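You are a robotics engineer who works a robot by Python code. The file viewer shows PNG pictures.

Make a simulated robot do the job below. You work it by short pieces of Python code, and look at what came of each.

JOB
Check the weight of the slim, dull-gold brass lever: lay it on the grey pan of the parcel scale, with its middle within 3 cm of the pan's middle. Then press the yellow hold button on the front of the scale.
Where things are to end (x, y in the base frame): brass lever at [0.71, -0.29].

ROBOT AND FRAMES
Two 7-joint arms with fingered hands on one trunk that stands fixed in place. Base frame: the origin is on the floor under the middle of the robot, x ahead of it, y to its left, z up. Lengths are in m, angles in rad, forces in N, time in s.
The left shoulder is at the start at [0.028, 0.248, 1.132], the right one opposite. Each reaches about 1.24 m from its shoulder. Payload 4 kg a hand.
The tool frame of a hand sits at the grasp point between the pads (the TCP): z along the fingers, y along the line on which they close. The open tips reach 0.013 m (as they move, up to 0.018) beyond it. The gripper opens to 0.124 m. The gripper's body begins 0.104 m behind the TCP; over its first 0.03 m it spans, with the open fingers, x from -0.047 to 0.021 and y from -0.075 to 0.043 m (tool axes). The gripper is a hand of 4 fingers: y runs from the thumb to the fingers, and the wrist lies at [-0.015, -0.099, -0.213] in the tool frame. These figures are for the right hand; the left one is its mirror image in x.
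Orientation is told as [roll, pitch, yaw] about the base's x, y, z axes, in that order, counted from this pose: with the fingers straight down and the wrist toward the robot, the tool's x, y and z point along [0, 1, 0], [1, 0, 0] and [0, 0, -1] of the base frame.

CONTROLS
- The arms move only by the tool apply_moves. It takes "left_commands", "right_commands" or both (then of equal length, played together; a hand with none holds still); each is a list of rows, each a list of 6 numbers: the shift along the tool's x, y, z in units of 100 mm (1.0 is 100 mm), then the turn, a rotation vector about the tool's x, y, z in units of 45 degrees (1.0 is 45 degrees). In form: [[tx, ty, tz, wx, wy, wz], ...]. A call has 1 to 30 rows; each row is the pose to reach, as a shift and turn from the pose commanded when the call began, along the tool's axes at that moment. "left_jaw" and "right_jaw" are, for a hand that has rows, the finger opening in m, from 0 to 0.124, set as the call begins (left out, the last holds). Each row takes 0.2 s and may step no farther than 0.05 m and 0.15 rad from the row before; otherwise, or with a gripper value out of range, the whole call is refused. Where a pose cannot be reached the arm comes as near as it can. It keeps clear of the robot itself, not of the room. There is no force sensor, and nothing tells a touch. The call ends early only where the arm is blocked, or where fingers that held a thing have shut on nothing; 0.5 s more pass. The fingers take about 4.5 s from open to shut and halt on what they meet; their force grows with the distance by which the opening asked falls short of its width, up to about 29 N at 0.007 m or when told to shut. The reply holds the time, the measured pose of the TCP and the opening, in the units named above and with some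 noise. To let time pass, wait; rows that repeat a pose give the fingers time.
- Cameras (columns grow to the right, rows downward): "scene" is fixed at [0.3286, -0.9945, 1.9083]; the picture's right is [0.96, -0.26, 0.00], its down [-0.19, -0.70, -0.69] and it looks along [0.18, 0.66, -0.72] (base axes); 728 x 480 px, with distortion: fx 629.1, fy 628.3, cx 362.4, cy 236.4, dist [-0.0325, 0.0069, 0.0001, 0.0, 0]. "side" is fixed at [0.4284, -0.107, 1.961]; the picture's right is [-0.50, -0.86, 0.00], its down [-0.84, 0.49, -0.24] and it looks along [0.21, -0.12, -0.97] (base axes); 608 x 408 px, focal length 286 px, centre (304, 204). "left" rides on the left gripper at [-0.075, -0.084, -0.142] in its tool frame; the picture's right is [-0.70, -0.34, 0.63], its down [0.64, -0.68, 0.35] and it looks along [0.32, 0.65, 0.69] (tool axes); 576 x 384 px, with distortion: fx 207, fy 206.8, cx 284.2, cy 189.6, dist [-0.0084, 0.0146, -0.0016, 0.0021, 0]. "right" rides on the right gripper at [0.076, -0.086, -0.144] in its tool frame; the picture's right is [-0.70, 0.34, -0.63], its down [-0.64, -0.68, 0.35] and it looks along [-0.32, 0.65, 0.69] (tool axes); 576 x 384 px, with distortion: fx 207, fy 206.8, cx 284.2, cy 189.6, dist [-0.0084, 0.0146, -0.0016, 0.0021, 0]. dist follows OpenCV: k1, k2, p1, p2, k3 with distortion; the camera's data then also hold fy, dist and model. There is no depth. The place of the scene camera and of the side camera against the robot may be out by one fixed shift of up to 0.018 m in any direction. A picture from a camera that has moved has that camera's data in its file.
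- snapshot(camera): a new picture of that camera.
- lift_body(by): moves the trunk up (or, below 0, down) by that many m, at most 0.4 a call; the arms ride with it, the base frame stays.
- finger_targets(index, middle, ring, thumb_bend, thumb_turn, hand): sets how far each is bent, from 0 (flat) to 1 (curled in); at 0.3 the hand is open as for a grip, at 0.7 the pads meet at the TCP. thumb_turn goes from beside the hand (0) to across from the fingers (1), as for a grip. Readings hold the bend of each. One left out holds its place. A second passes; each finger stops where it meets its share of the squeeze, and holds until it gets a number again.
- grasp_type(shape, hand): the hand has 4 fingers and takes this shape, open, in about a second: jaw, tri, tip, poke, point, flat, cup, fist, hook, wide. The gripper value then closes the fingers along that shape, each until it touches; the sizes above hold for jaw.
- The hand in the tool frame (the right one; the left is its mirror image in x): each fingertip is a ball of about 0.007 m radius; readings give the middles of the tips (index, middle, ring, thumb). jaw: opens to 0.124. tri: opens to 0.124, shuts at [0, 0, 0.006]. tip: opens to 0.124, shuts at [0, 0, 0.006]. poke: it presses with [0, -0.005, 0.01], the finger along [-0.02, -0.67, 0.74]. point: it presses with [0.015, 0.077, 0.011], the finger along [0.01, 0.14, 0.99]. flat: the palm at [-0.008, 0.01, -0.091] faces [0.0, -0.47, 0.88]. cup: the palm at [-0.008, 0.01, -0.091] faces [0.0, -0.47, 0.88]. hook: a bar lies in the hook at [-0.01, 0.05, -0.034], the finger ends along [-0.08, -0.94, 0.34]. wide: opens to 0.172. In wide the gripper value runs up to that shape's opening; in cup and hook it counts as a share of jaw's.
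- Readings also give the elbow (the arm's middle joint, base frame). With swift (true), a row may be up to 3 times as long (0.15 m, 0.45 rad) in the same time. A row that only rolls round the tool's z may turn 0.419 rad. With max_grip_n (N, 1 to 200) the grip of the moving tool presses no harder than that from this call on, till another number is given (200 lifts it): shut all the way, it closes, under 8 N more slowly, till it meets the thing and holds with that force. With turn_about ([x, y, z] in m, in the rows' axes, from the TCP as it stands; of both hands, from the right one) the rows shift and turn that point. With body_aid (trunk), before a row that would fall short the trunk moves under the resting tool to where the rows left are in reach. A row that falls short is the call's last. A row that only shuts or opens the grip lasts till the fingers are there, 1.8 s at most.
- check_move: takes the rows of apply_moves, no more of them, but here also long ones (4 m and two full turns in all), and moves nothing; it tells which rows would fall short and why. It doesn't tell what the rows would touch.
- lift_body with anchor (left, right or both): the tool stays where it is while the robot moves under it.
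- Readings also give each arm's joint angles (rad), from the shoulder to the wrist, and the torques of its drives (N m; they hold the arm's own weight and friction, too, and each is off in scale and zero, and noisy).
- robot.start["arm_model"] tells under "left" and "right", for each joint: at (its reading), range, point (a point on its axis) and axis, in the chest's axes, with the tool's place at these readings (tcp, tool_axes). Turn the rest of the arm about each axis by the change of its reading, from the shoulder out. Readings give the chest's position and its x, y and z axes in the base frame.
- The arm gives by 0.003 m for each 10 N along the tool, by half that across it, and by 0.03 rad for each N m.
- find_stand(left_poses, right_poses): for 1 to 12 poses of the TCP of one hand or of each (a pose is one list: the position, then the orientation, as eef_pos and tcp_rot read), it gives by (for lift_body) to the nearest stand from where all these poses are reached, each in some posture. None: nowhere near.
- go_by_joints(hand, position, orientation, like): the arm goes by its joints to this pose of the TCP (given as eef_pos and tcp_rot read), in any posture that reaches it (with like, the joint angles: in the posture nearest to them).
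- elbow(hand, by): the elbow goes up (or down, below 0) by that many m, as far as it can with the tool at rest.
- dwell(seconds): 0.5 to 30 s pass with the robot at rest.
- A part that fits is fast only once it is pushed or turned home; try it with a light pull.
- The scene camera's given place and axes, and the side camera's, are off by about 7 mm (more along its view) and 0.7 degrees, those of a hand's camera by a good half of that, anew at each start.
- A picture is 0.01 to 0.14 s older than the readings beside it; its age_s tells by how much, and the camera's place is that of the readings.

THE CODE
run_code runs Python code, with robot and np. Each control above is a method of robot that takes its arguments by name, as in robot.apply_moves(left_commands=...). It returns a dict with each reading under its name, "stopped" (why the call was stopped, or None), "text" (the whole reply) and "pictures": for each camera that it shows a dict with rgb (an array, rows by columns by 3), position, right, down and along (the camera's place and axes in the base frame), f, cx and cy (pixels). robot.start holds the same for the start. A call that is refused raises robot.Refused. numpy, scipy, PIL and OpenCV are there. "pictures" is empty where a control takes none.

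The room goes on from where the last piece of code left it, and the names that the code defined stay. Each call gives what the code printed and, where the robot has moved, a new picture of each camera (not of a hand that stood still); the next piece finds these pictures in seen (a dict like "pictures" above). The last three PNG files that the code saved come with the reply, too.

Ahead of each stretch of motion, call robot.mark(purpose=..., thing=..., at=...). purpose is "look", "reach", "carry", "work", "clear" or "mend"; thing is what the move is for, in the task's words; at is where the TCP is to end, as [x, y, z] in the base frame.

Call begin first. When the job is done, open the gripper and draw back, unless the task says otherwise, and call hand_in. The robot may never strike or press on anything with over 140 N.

Request:
begin()

```text
The code runs in /workdir/runs/start0.
clock: 0.0
left_eef_pos: [0.6606, 0.1257, 1.1187]
left_tcp_rot: [-0.001, 0.003, 0.001]
left_opening: 0.1237
left_shape: jaw
left_bend: [0.3, 0.3, 0.3, 0.3, 0.98]
left_fingertips: [[-0.0082, 0.0691, 0.0061], [0.009, 0.0689, 0.0039], [0.0263, 0.0701, 0.0001], [0.0001, -0.0694, 0.0012]]
left_joint angles: [1.393, 0.578, -0.791, 2.066, 0.955, -2.009, 1.045]
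left_joint torques: [42.65, 2.67, 12.77, 1.29, -0.85, 0.38, -0.14]
left_elbow: [0.4686, 0.5095, 1.0412]
right_eef_pos: [0.6638, -0.0826, 1.0721]
right_tcp_rot: [0.0, 0.002, 0.002]
right_opening: 0.1237
right_shape: jaw
right_bend: [0.3, 0.3, 0.3, 0.3, 0.98]
right_fingertips: [[0.0082, 0.0691, 0.0051], [-0.0099, 0.0693, 0.0054], [-0.0259, 0.0693, -0.0003], [0.0002, -0.0693, 0.0014]]
right_joint angles: [1.55, 0.637, -1.105, 2.072, 1.03, -1.806, 1.227]
right_joint torques: [41.13, 1.57, 17.49, 2.05, -0.28, 0.09, -0.28]
right_elbow: [0.4652, -0.5293, 1.1036]
trunk travel left (down, up): [-0.291, 0.186]
chest position: [-0.006, 0.0014, 1.1338]
chest axes: [[0.9959, 0.0, -0.0901], [0.0, 1.0, 0.0], [0.0901, 0.0, 0.9959]]
at 0 s; pictures: scene, right, left, side
```

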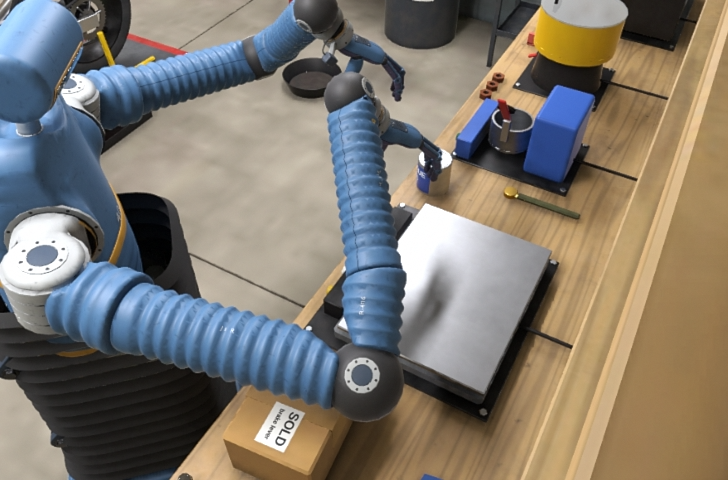

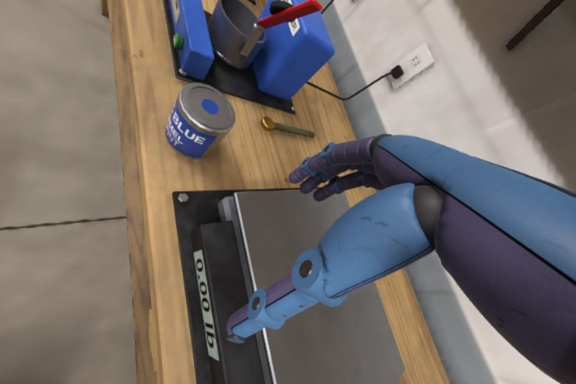

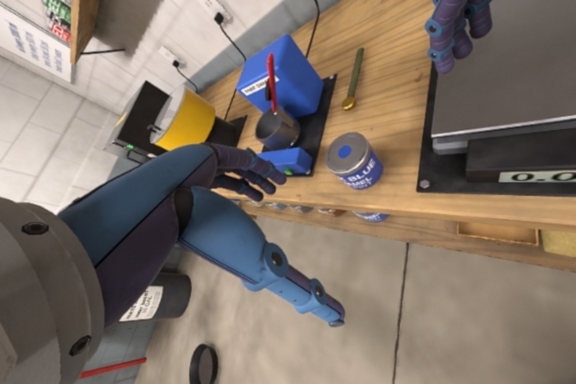

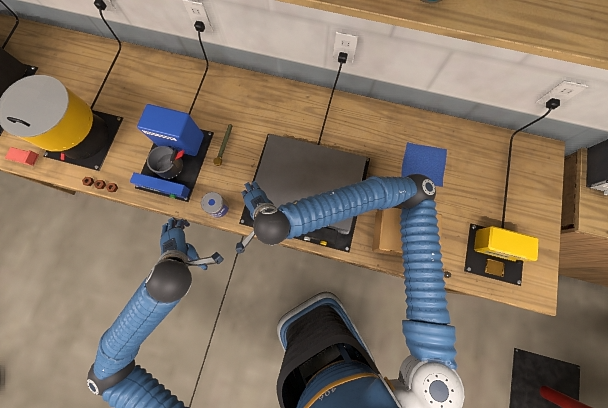

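```python
from PIL import Image
import cv2, json
S=robot.start
print(S.keys())
P=S['pictures']
for k,v in P.items():
    print(k,{a:(b if a!='rgb' else b.shape) for a,b in v.items()})
print(S['arm_model'])
def crop(p,box,s,name):
    im=Image.fromarray(p['rgb']).crop(box)
    im=im.resize((im.width*s,im.height*s),Image.BICUBIC); im.save(name)
crop(P['scene'],(400,130,620,280),5,'a.png')
crop(P['side'],(170,100,400,270),5,'b.png')
crop(P['left'],(290,20,460,210),5,'c.png')
```

```text
dict_keys(['stopped', 'text', 'clock', 'left_eef_pos', 'left_tcp_rot', 'left_opening', 'left_shape', 'left_bend', 'left_fingertips', 'left_joint angles', 'left_joint torques', 'left_elbow', 'right_eef_pos', 'right_tcp_rot', 'right_opening', 'right_shape', 'right_bend', 'right_fingertips', 'right_joint angles', 'right_joint torques', 'right_elbow', 'trunk travel left (down, up)', 'chest position', 'chest axes', 'pictures', 'arm_model'])
scene {'position': array([ 0.3286, -0.9945,  1.9083]), 'right': array([ 0.9643, -0.2647,  0.    ]), 'down': array([-0.1917, -0.6985, -0.6895]), 'along': array([ 0.1825,  0.6649, -0.7243]), 'f': 629.1, 'cx': 362.4, 'cy': 236.4, 'fy': 628.3, 'dist': array([-0.0325,  0.0069,  0.0001,  0.    ,  0.    ]), 'model': 'radial', 'age_s': 0.087, 'rgb': (480, 728, 3)}
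right {'position': array([ 0.578 , -0.0064,  1.2178]), 'right': array([ 0.3381, -0.6968,  0.6327]), 'down': array([-0.6817, -0.6448, -0.3458]), 'along': array([ 0.6488, -0.3144, -0.693 ]), 'f': 207.0, 'cx': 284.2, 'cy': 189.6, 'fy': 206.8, 'dist': array([-0.0084,  0.0146, -0.0016,  0.0021,  0.    ]), 'model': 'radial', 'age_s': 0.039, 'rgb': (384, 576, 3)}
left {'position': array([0.5782, 0.0522, 1.2613]), 'right': array([-0.3367, -0.6967, -0.6335]), 'down': array([-0.6821,  0.6442, -0.3458]), 'along': array([ 0.6491,  0.3157, -0.6921]), 'f': 207.0, 'cx': 284.2, 'cy': 189.6, 'fy': 206.8, 'dist': array([-0.0084,  0.0146, -0.0016,  0.0021,  0.    ]), 'model': 'radial', 'age_s': 0.055, 'rgb': (384, 576, 3)}
side {'position': array([ 0.4284, -0.107 ,  1.961 ]), 'right': array([-0.502 , -0.8648,  0.    ]), 'down': array([-0.8399,  0.4876, -0.2382]), 'along': array([ 0.206 , -0.1196, -0.9712]), 'f': 285.9, 'cx': 304.0, 'cy': 204.0, 'age_s': 0.072, 'rgb': (408, 608, 3)}
{'left': {'at': [1.39365, 0.57823, -0.78994, 2.06664, 0.95417, -2.0087, 1.04493], 'range': [[-1.15192, 2.96706], [-0.40143, 2.56563], [-2.56563, 2.56563], [0.03491, 2.51327], [-2.86234, 2.86234], [-2.00713, 2.00713], [-3.00197, 3.00197]], 'point': [[0.0335, 0.1627, 0.0016], [0.0335, 0.248, 0.0016], [0.1623, 0.3333, -0.0207], [0.481, 0.5105, -0.0498], [0.5239, 0.3974, 0.0517], [0.5401, 0.1417, 0.2539], [0.5772, 0.1417, 0.2134]], 'axis': [[0.0, -1.0, 0.0], [0.1708, 0.0, 0.9853], [-0.8252, -0.5465, 0.1431], [0.2577, -0.5894, -0.7656], [-0.0496, 0.7833, -0.6197], [-0.6383, -0.5021, -0.5835], [-0.6747, -0.0002, 0.7381]], 'slides': [False, False, False, False, False, False, False], 'tcp': [0.6589, 0.1268, 0.0511], 'tool_axes': [[-0.0002, 1.0, 0.0], [0.9955, 0.0002, 0.0946], [0.0946, 0.0001, -0.9955]]}, 'right': {'at':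 [1.54985, 0.63705, -1.1041, 2.07171, 1.0294, -1.80572, 1.22644], 'range': [[-1.15192, 2.96706], [-0.40143, 2.56563], [-2.56563, 2.56563], [0.03491, 2.51327], [-2.86234, 2.86234], [-2.00713, 2.00713], [-3.00197, 3.00197]], 'point': [[0.0335, -0.1628, 0.0016], [0.0335, -0.2481, 0.0016], [0.1589, -0.3409, -0.0003], [0.4712, -0.5311, 0.0113], [0.5196, -0.397, 0.0791], [0.5476, -0.0982, 0.2075], [0.5847, -0.0982, 0.1669]], 'axis': [[0.0, -1.0, 0.0], [-0.0154, 0.0, -0.9999], [0.8038, -0.5948, -0.0124], [-0.2538, -0.3617, 0.8971], [0.0859, 0.9154, 0.3934], [0.6948, -0.338, 0.6348], [0.6744, -0.0002, -0.7384]], 'slides': [False, False, False, False, False, False, False], 'tcp': [0.6664, -0.0833, 0.0046], 'tool_axes': [[0.0005, 1.0, 0.0002], [0.9955, -0.0005, 0.0943], [0.0943, 0.0001, -0.9955]]}}
at 0 s; pictures: a.png, b.png, c.png
```

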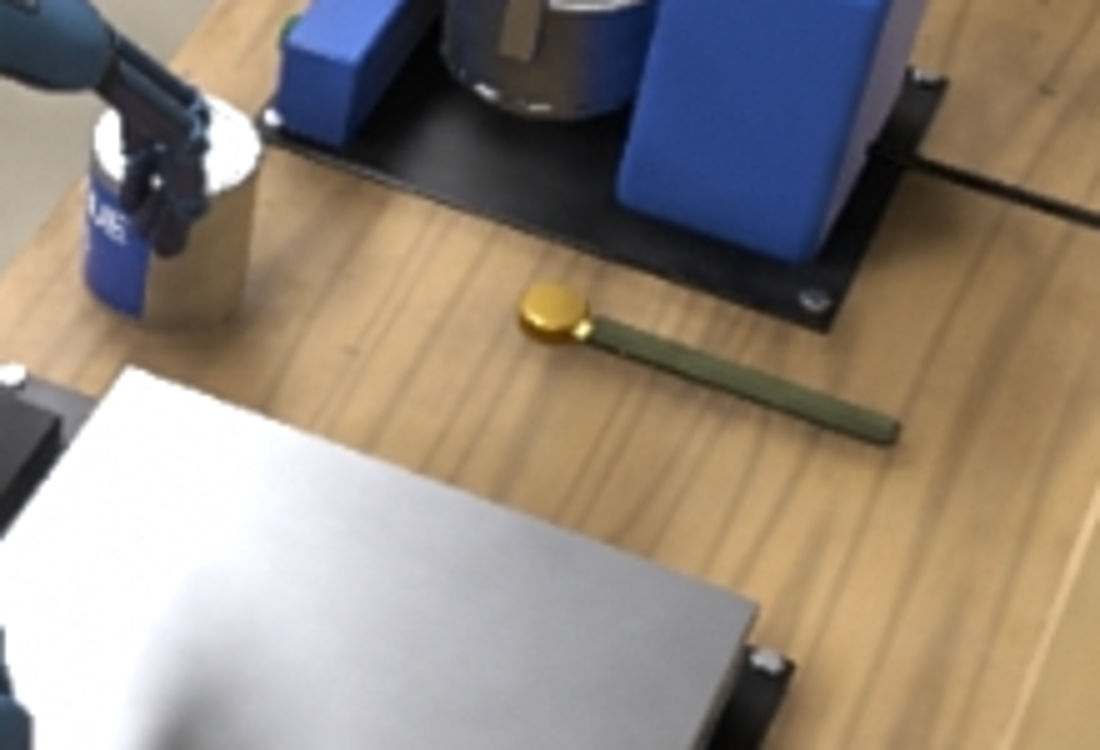

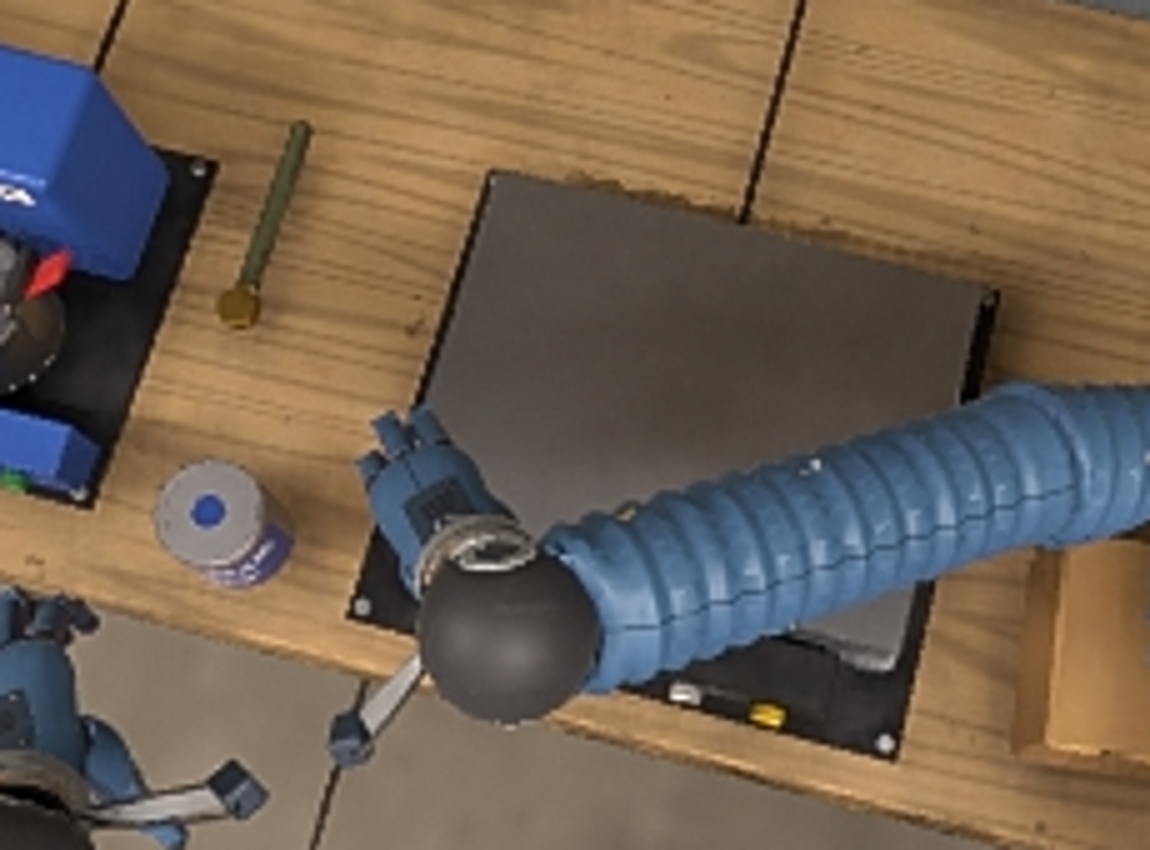

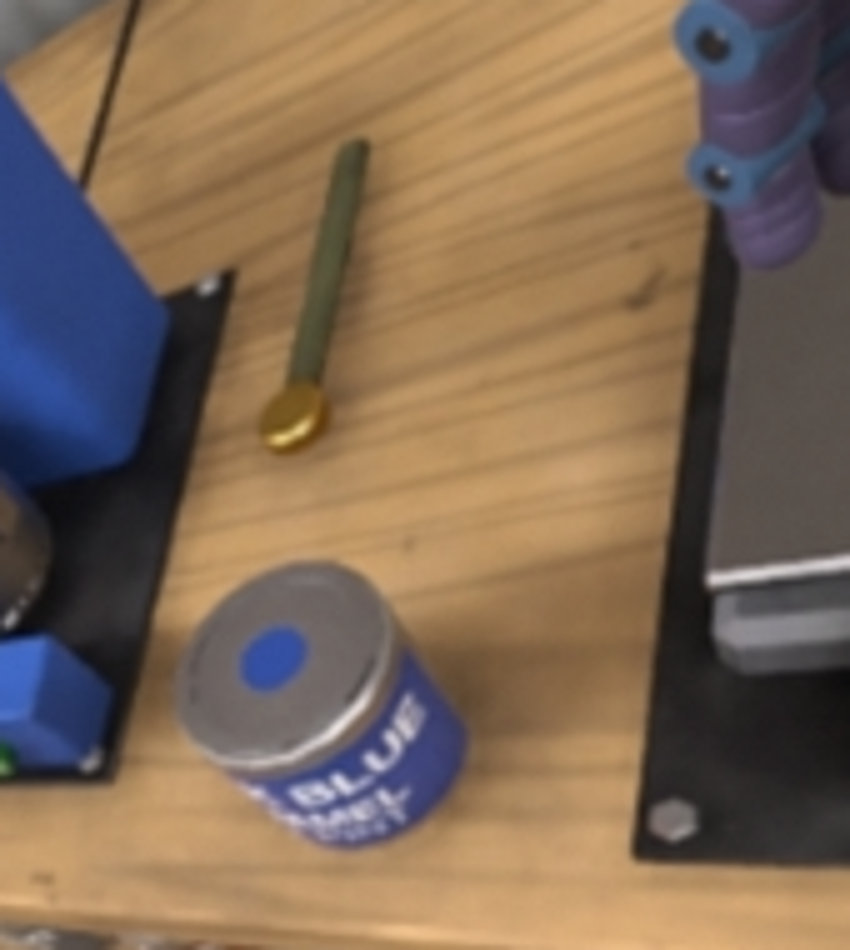

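```python
crop(P['side'],(0,40,304,300),4,'a.png')
crop(P['side'],(304,80,608,340),4,'b.png')
crop(P['right'],(140,60,400,384),4,'c.png')
```

```text
at 0 s; pictures: a.png, b.png, c.png
```

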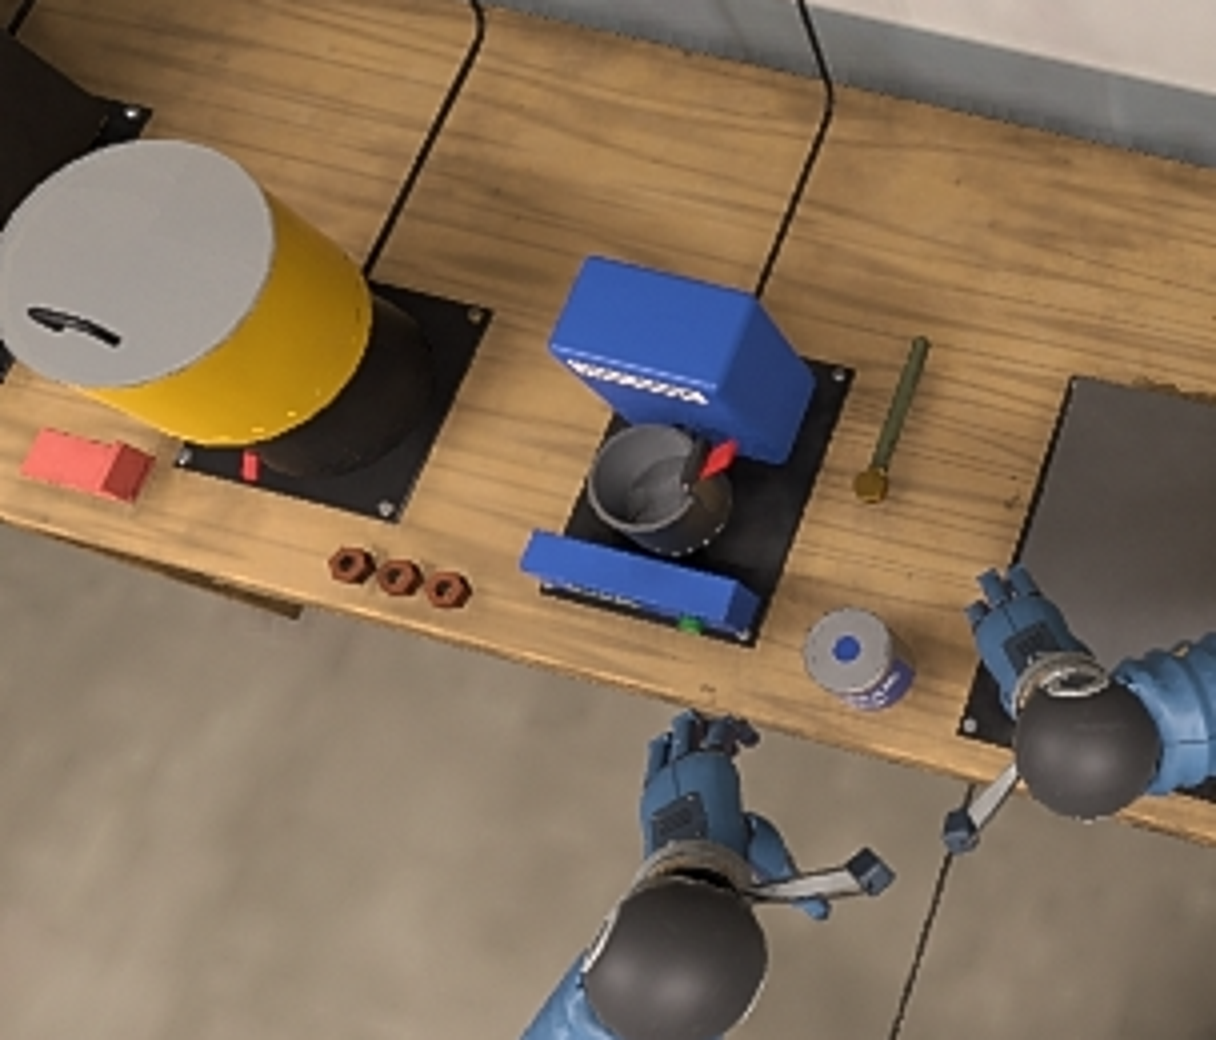

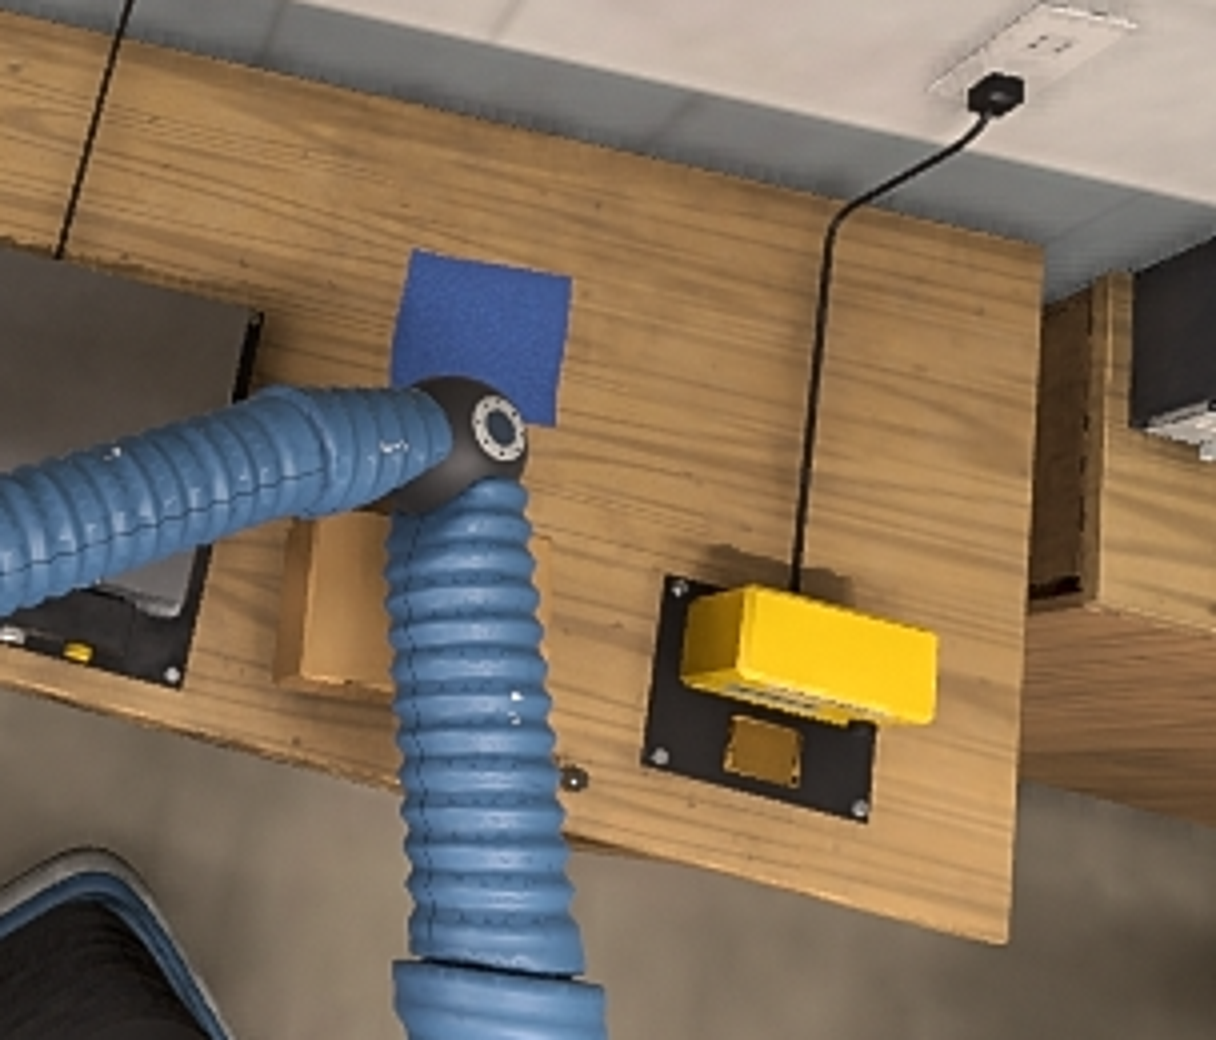

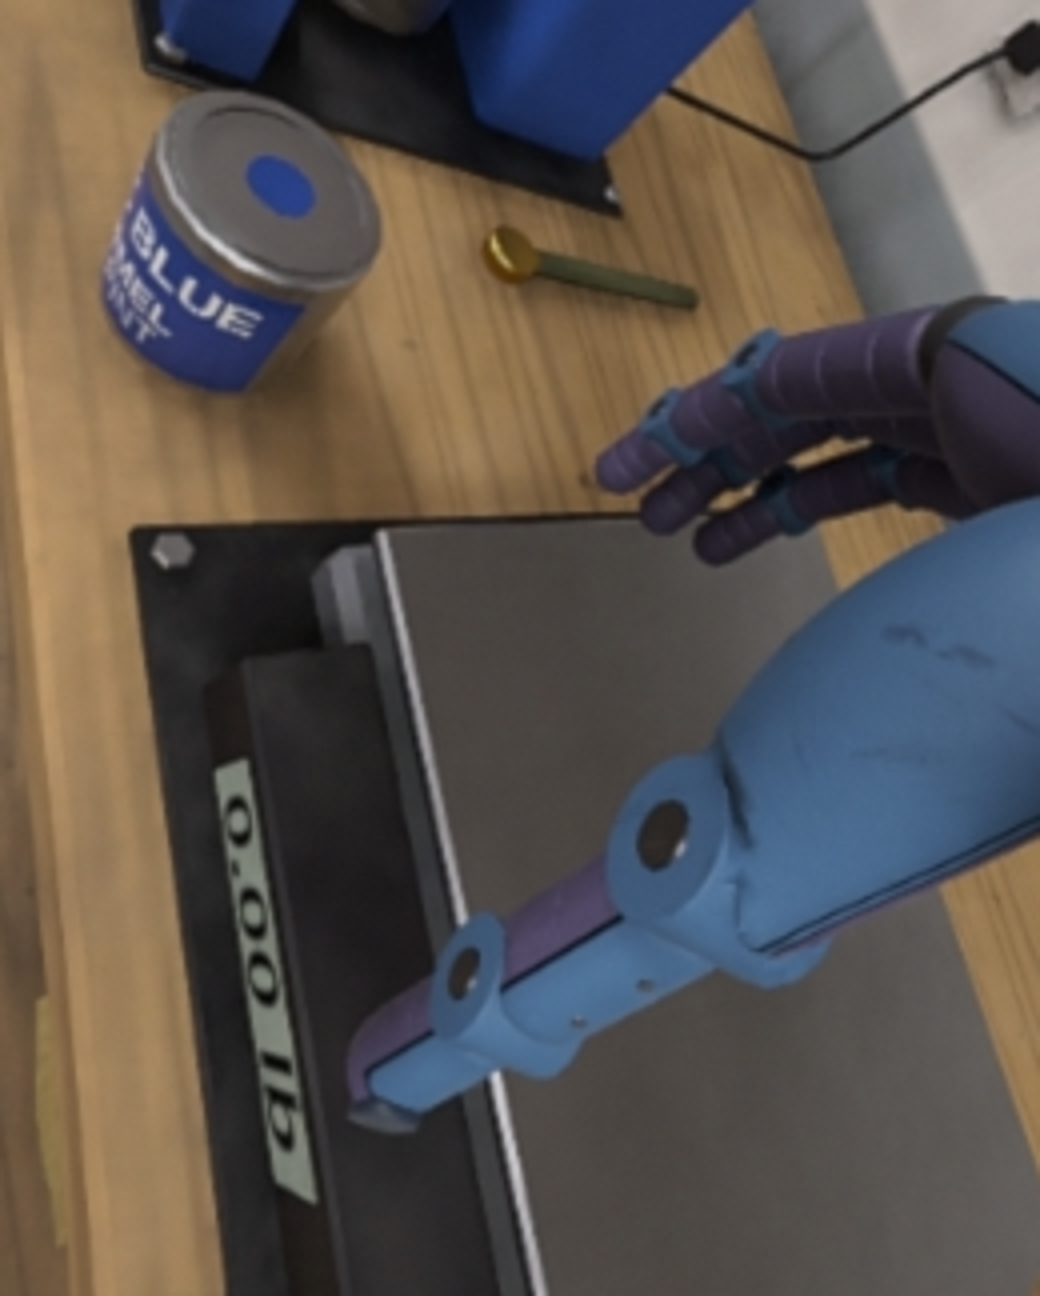

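```python
from scipy.spatial.transform import Rotation as Rot
np.set_printoptions(precision=4,suppress=True,linewidth=150)
def K(p): return np.array([[p['f'],0,p['cx']],[0,p.get('fy',p['f']),p['cy']],[0,0,1.]])
def D(p): return np.array(p.get('dist',np.zeros(5)),float)
def Rc(p): return np.array([p['right'],p['down'],p['along']])
def ray(p,uv):
    n=cv2.undistortPoints(np.array([[uv]],float),K(p),D(p))[0,0]
    d=Rc(p).T@np.array([n[0],n[1],1]); return np.array(p['position']),d/np.linalg.norm(d)
def proj(p,X):
    X=np.atleast_2d(X); c=(X-p['position'])@Rc(p).T
    return cv2.projectPoints(c,np.zeros(3),np.zeros(3),K(p),D(p))[0][:,0]
def tri(obs):
    A=np.zeros((3,3));b=np.zeros(3);rs=[ray(p,uv) for p,uv in obs]
    for o,d in rs:
        M=np.eye(3)-np.outer(d,d);A+=M;b+=M@o
    X=np.linalg.solve(A,b)
    return X,np.array([np.linalg.norm(np.cross(X-o,d)) for o,d in rs])
def onz(p,uv,z):
    o,d=ray(p,uv); return o+d*(z-o[2])/d[2]
def U(box,s,X,Y): return (box[0]+(X+.5)/s-.5,box[1]+(Y+.5)/s-.5)
sc=lambda X,Y:(P['scene'],U((400,130),5,X,Y))
sd=lambda X,Y:(P['side'],U((170,100),5,X,Y))
lf=lambda X,Y:(P['left'],U((290,20),5,X,Y))
rt=lambda X,Y:(P['right'],U((140,60),4,X,Y))
pts={
'knob':[sc(553,310),sd(238,307),lf(294,416),rt(510,255)],
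'tip':[sc(893,433),sd(302,126),lf(353,146),rt(693,298)],
'mixbolt_back':[sc(814,298),sd(198,168),lf(207,286),rt(609,194)],
'mixbolt_front':[sc(271,120),sd(79,492),lf(91,760),rt(168,46)],
'mixcorner_back':[sc(829,331),sd(218,162),lf(236,269),rt(622,214)],
'scalebolt':[sc(12,375),sd(362,606),lf(674,820),rt(172,551)],
'pan_FL':[sc(129,367),lf(708,580),rt(380,531)],
'pan_BL':[sc(757,603),sd(492,172)],
'can':[sd(208,511),lf(273,659),rt(280,185)],
}
for k,o in pts.items():
    X,e=tri(o); print(k,X,e)
    if len(o)>2: print('    hands only',*tri(o[-2:]))
crop(P['scene'],(290,180,590,430),4,'a.png')
crop(P['side'],(280,200,380,270),10,'b.png')
crop(P['left'],(400,0,576,220),5,'c.png')
```

```text
knob [ 0.9625 -0.029   0.9184] [0.0115 0.0055 0.003  0.0069]
    hands only [ 0.9538 -0.0265  0.9296] [0.0041 0.0041]
tip [ 1.0795 -0.1419  0.9148] [0.0115 0.0052 0.005  0.0089]
    hands only [ 1.0503 -0.1305  0.9372] [0.006 0.006]
mixbolt_back [ 1.0851 -0.0533  0.9178] [0.0107 0.0061 0.0041 0.0077]
    hands only [ 1.0534 -0.0473  0.9405] [0.0051 0.0051]
mixbolt_front [0.8856 0.136  0.9228] [0.014  0.0066 0.0014 0.0067]
    hands only [0.87   0.1295 0.9441] [0.0019 0.0019]
mixcorner_back [ 1.086  -0.0693  0.9122] [0.0116 0.0055 0.0047 0.0098]
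    hands only [ 1.0377 -0.059   0.9465] [0.0059 0.0059]
scalebolt [ 0.7086 -0.0036  0.9139] [0.0142 0.0021 0.0075 0.0053]
    hands only [ 0.7245 -0.0051  0.892 ] [0.0005 0.0005]
pan_FL [ 0.7429 -0.0512  0.9552] [0.0124 0.0072 0.007 ]
    hands only [ 0.7686 -0.0591  0.9249] [0.0019 0.0019]
pan_BL [ 0.9477 -0.2503  0.9454] [0.008 0.008]
can [0.8014 0.0498 0.9974] [0.0004 0.0024 0.0021]
    hands only [0.7985 0.0496 1.0004] [0.0022 0.0022]
at 0 s; pictures: a.png, b.png, c.png
```

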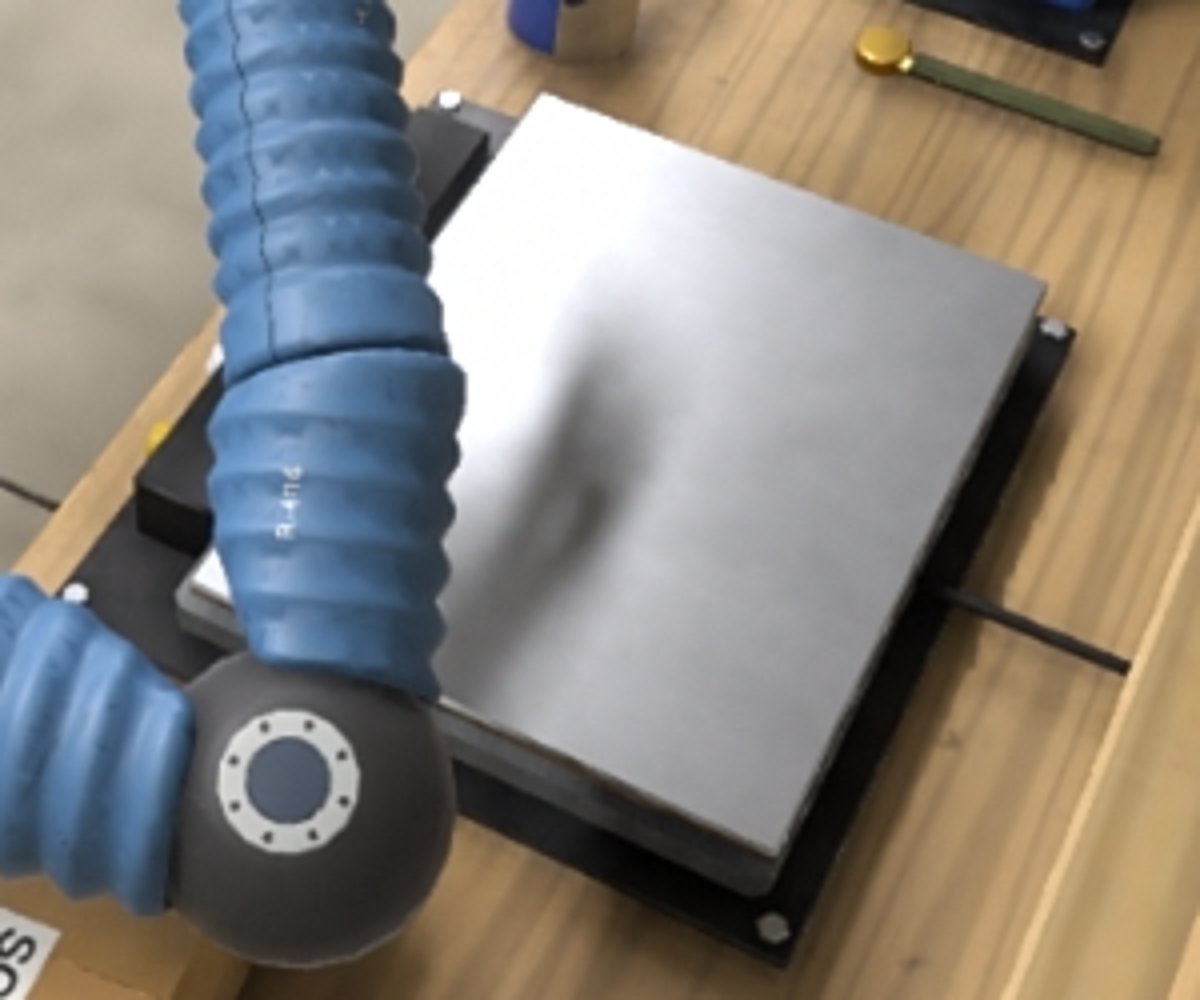

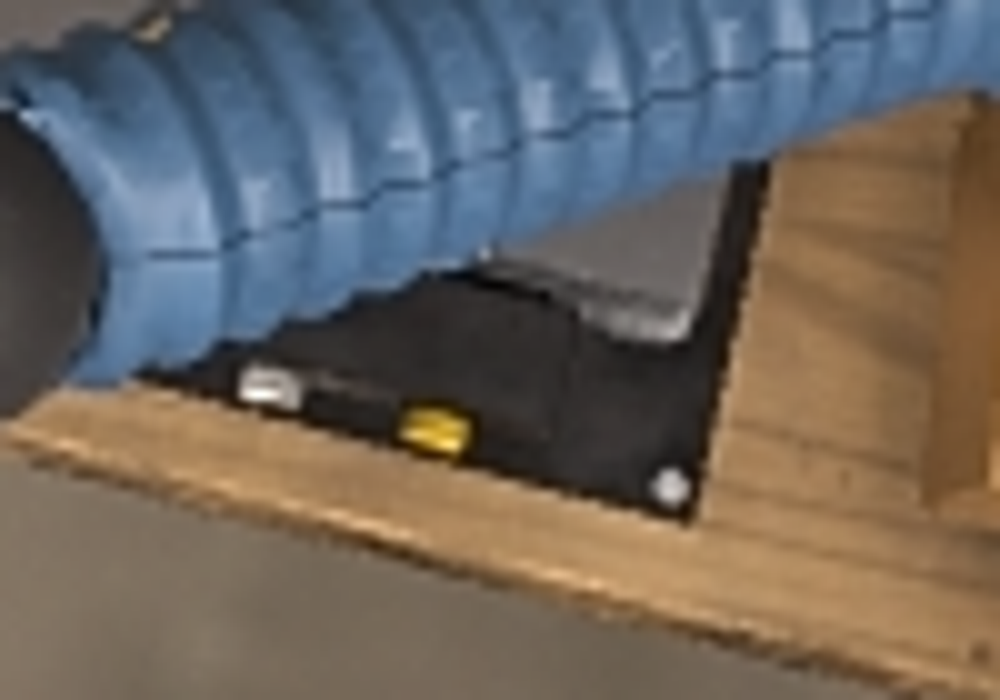

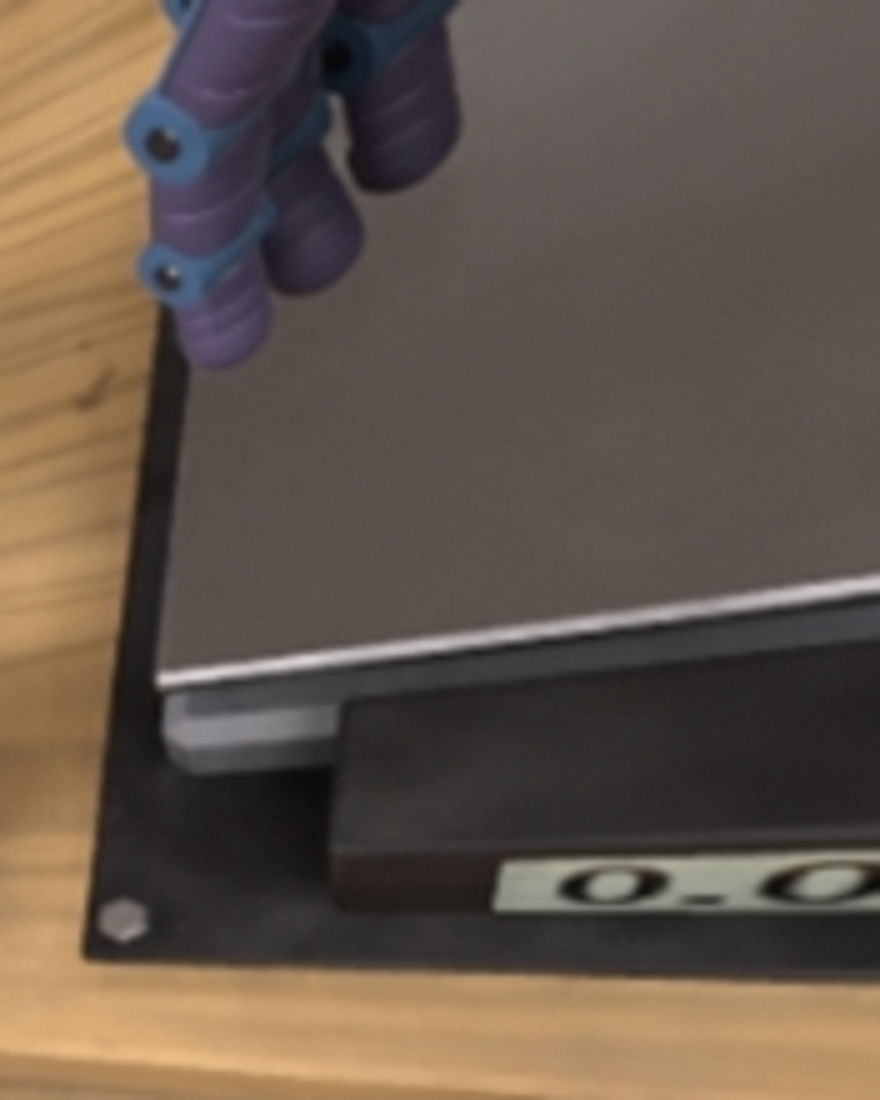

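```python
from scipy.optimize import least_squares
R0=np.array([[0,1,0],[1,0,0],[0,0,-1.]]).T
def Rtool(rpy): return Rot.from_euler('xyz',rpy).as_matrix()@R0
def rpy_of(R): return Rot.from_matrix(R@R0.T).as_euler('xyz')
for k in P: P[k]['name']=k
def overlay(p,Xs,box,s,name):
    im=Image.fromarray(p['rgb']).crop(box); im=np.array(im.resize((im.width*s,im.height*s),Image.BICUBIC))
    for uv in proj(p,np.array(Xs)):
        x=(uv[0]-box[0]+.5)*s-.5;y=(uv[1]-box[1]+.5)*s-.5
        if abs(x)<1e4 and abs(y)<1e4: cv2.circle(im,(int(round(x)),int(round(y))),3,(255,0,0),-1)
    Image.fromarray(im).save(name)
def tips(r,h): return np.array(r[h+'_eef_pos'])+np.array(r[h+'_fingertips'])@Rtool(r[h+'_tcp_rot']).T
T=np.vstack([tips(S,'left'),tips(S,'right')])
overlay(P['right'],T,(200,130,380,360),5,'a.png')
overlay(P['scene'],T,(370,60,600,220),5,'b.png')
overlay(P['side'],T,(130,95,280,240),7,'c.png')
```

```text
at 0 s; pictures: a.png, b.png, c.png
```

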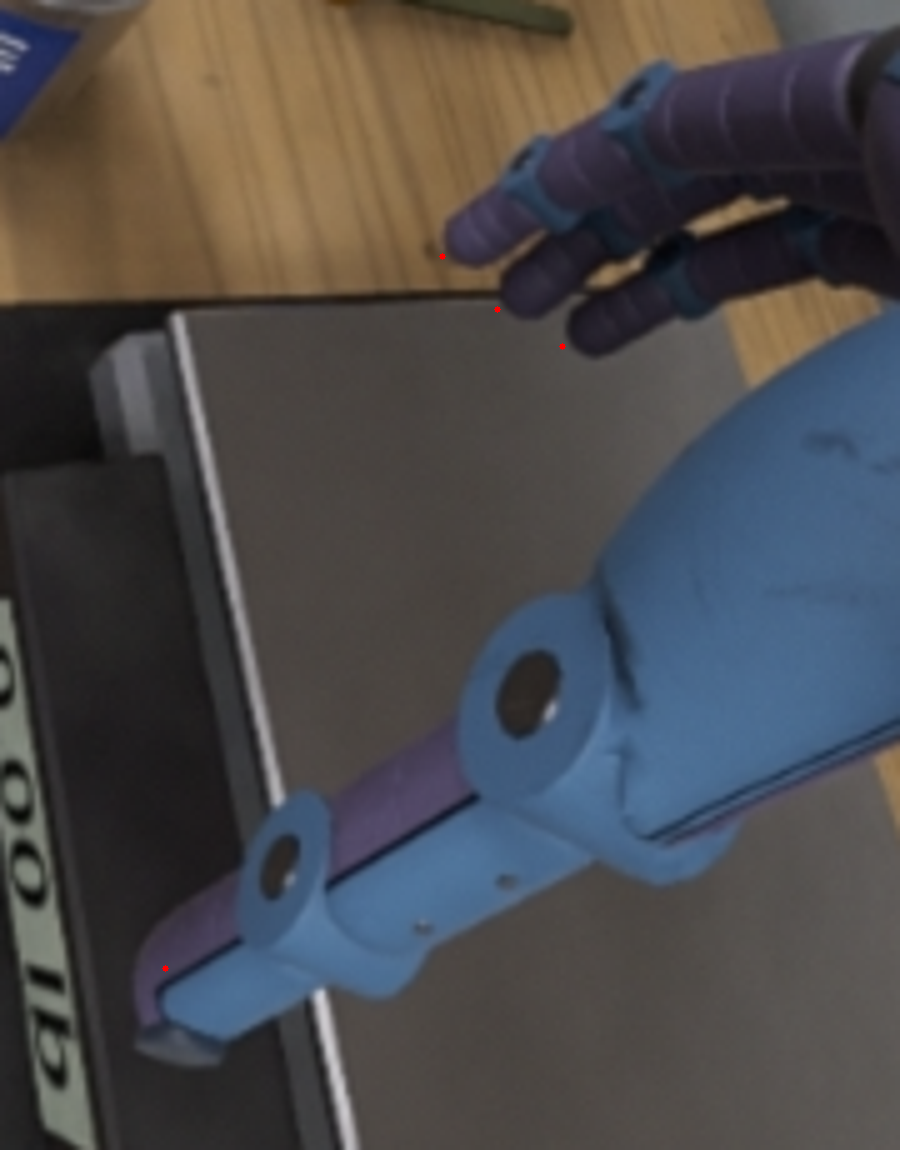

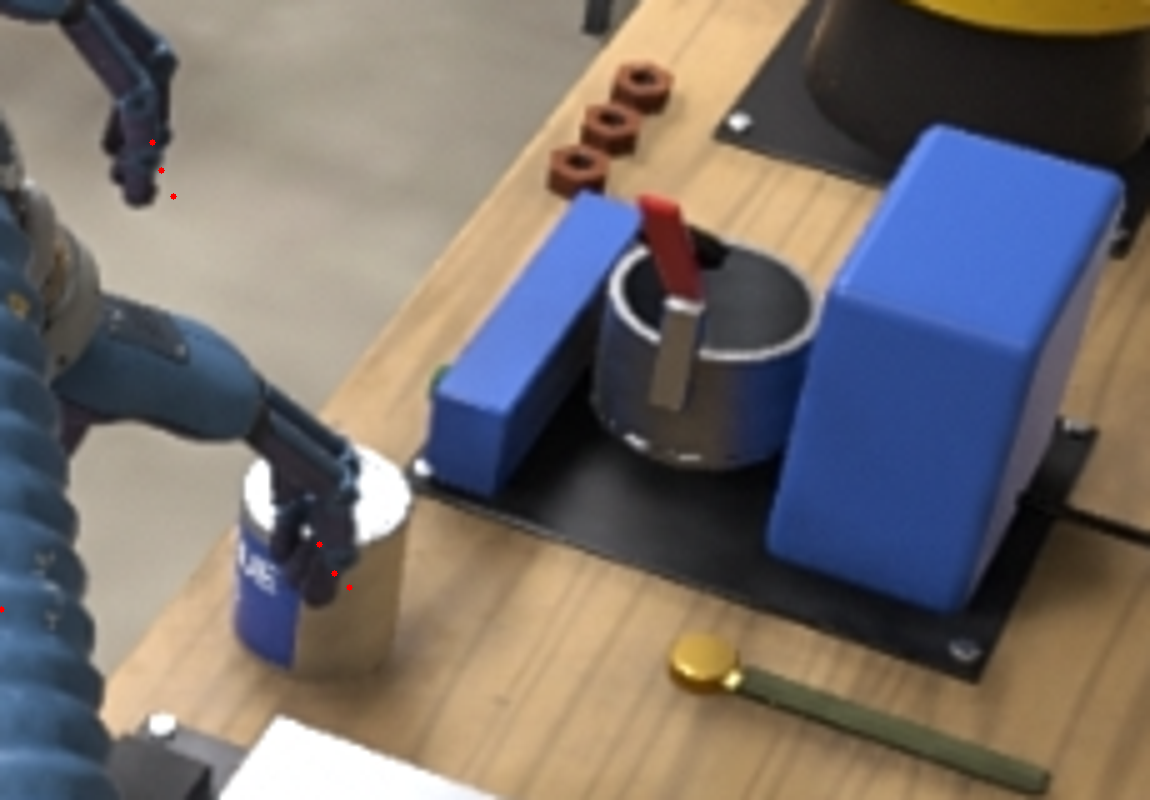

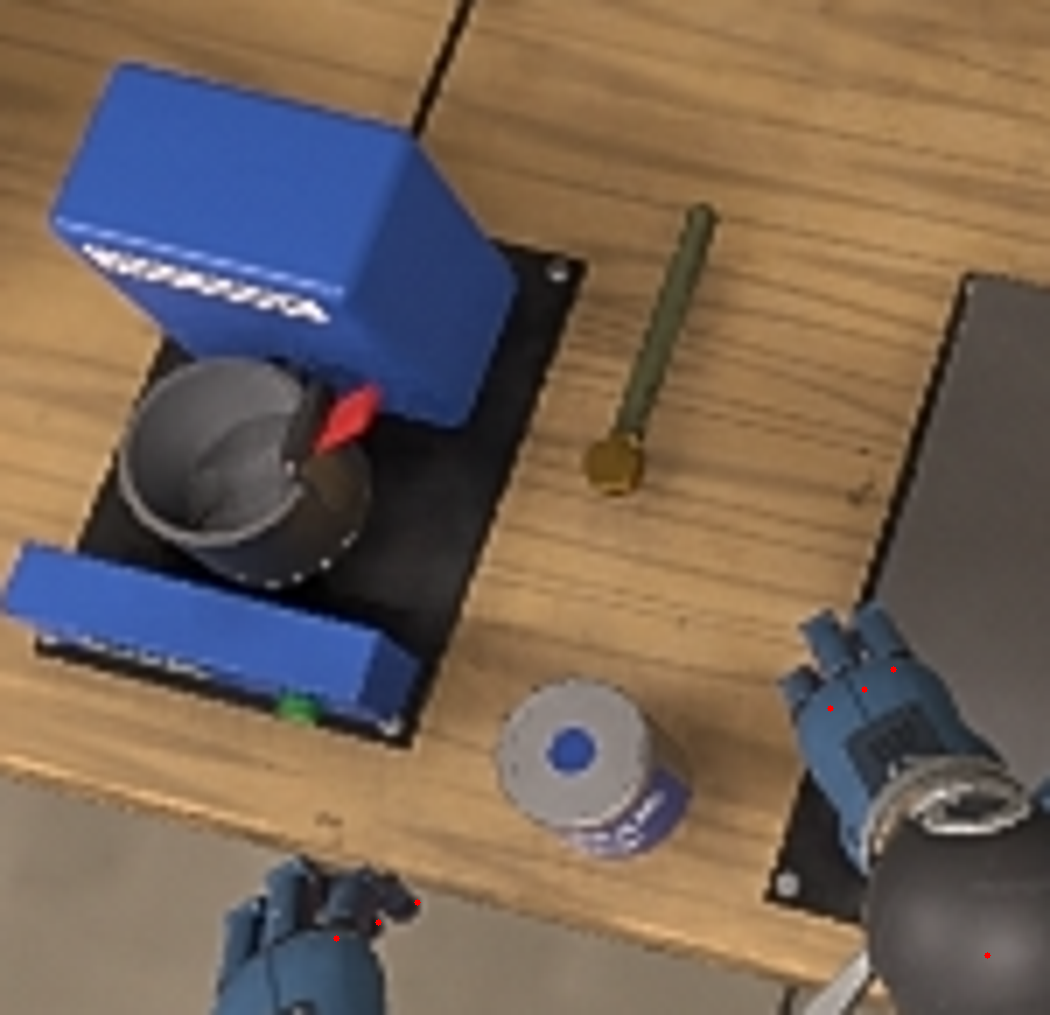

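```python
overlay(P['left'],T,(200,130,380,360),5,'a.png')
overlay(P['left'],T,(410,0,510,100),8,'b.png')
print(proj(P['left'],T)); print(proj(P['right'],T))
for nm,a,b in [('boxtop_front',(835,292),(343,290)),('boxtop_back',(1025,350),(412,135)),('boxbot_front',(770,555),(462,427)),('boxbot_back',(958,612),(515,290)),('red',(660,200),(377,392))]:
    print(nm,*tri([(P['scene'],U((370,60),5,*a)),(P['side'],U((130,95),7,*b))]))
print(tri(pts['knob'][:2]),tri(pts['tip'][:2]))
```

```text
[[282.1333 180.531 ]
 [269.9845 190.2716]
 [256.8332 198.3853]
 [340.2143 328.3664]
 [455.7305  60.7174]
 [476.0977  43.0236]
 [496.8889  19.4045]
 [834.6748 104.0897]]
[[  120.6619   -47.9428]
 [   87.7053   -89.518 ]
 [   46.493   -148.7368]
 [-5371.9513 -2051.006 ]
 [  287.9959   180.8063]
 [  299.0329   191.3677]
 [  312.062    198.7191]
 [  232.5087   323.2794]]
boxtop_front [1.0284 0.0335 1.0686] [0.009 0.009]
boxtop_back [ 1.0878 -0.0308  1.0706] [0.0081 0.0081]
boxbot_front [1.0279 0.0354 0.9095] [0.0078 0.0078]
boxbot_back [ 1.0943 -0.0266  0.9079] [0.0044 0.0044]
red [0.9287 0.03   1.1374] [0.0089 0.0089]
(array([ 0.9631, -0.0283,  0.9115]), array([0.0082, 0.0082])) (array([ 1.0806, -0.1419,  0.9077]), array([0.008, 0.008]))
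at 0 s; pictures: a.png, b.png
```

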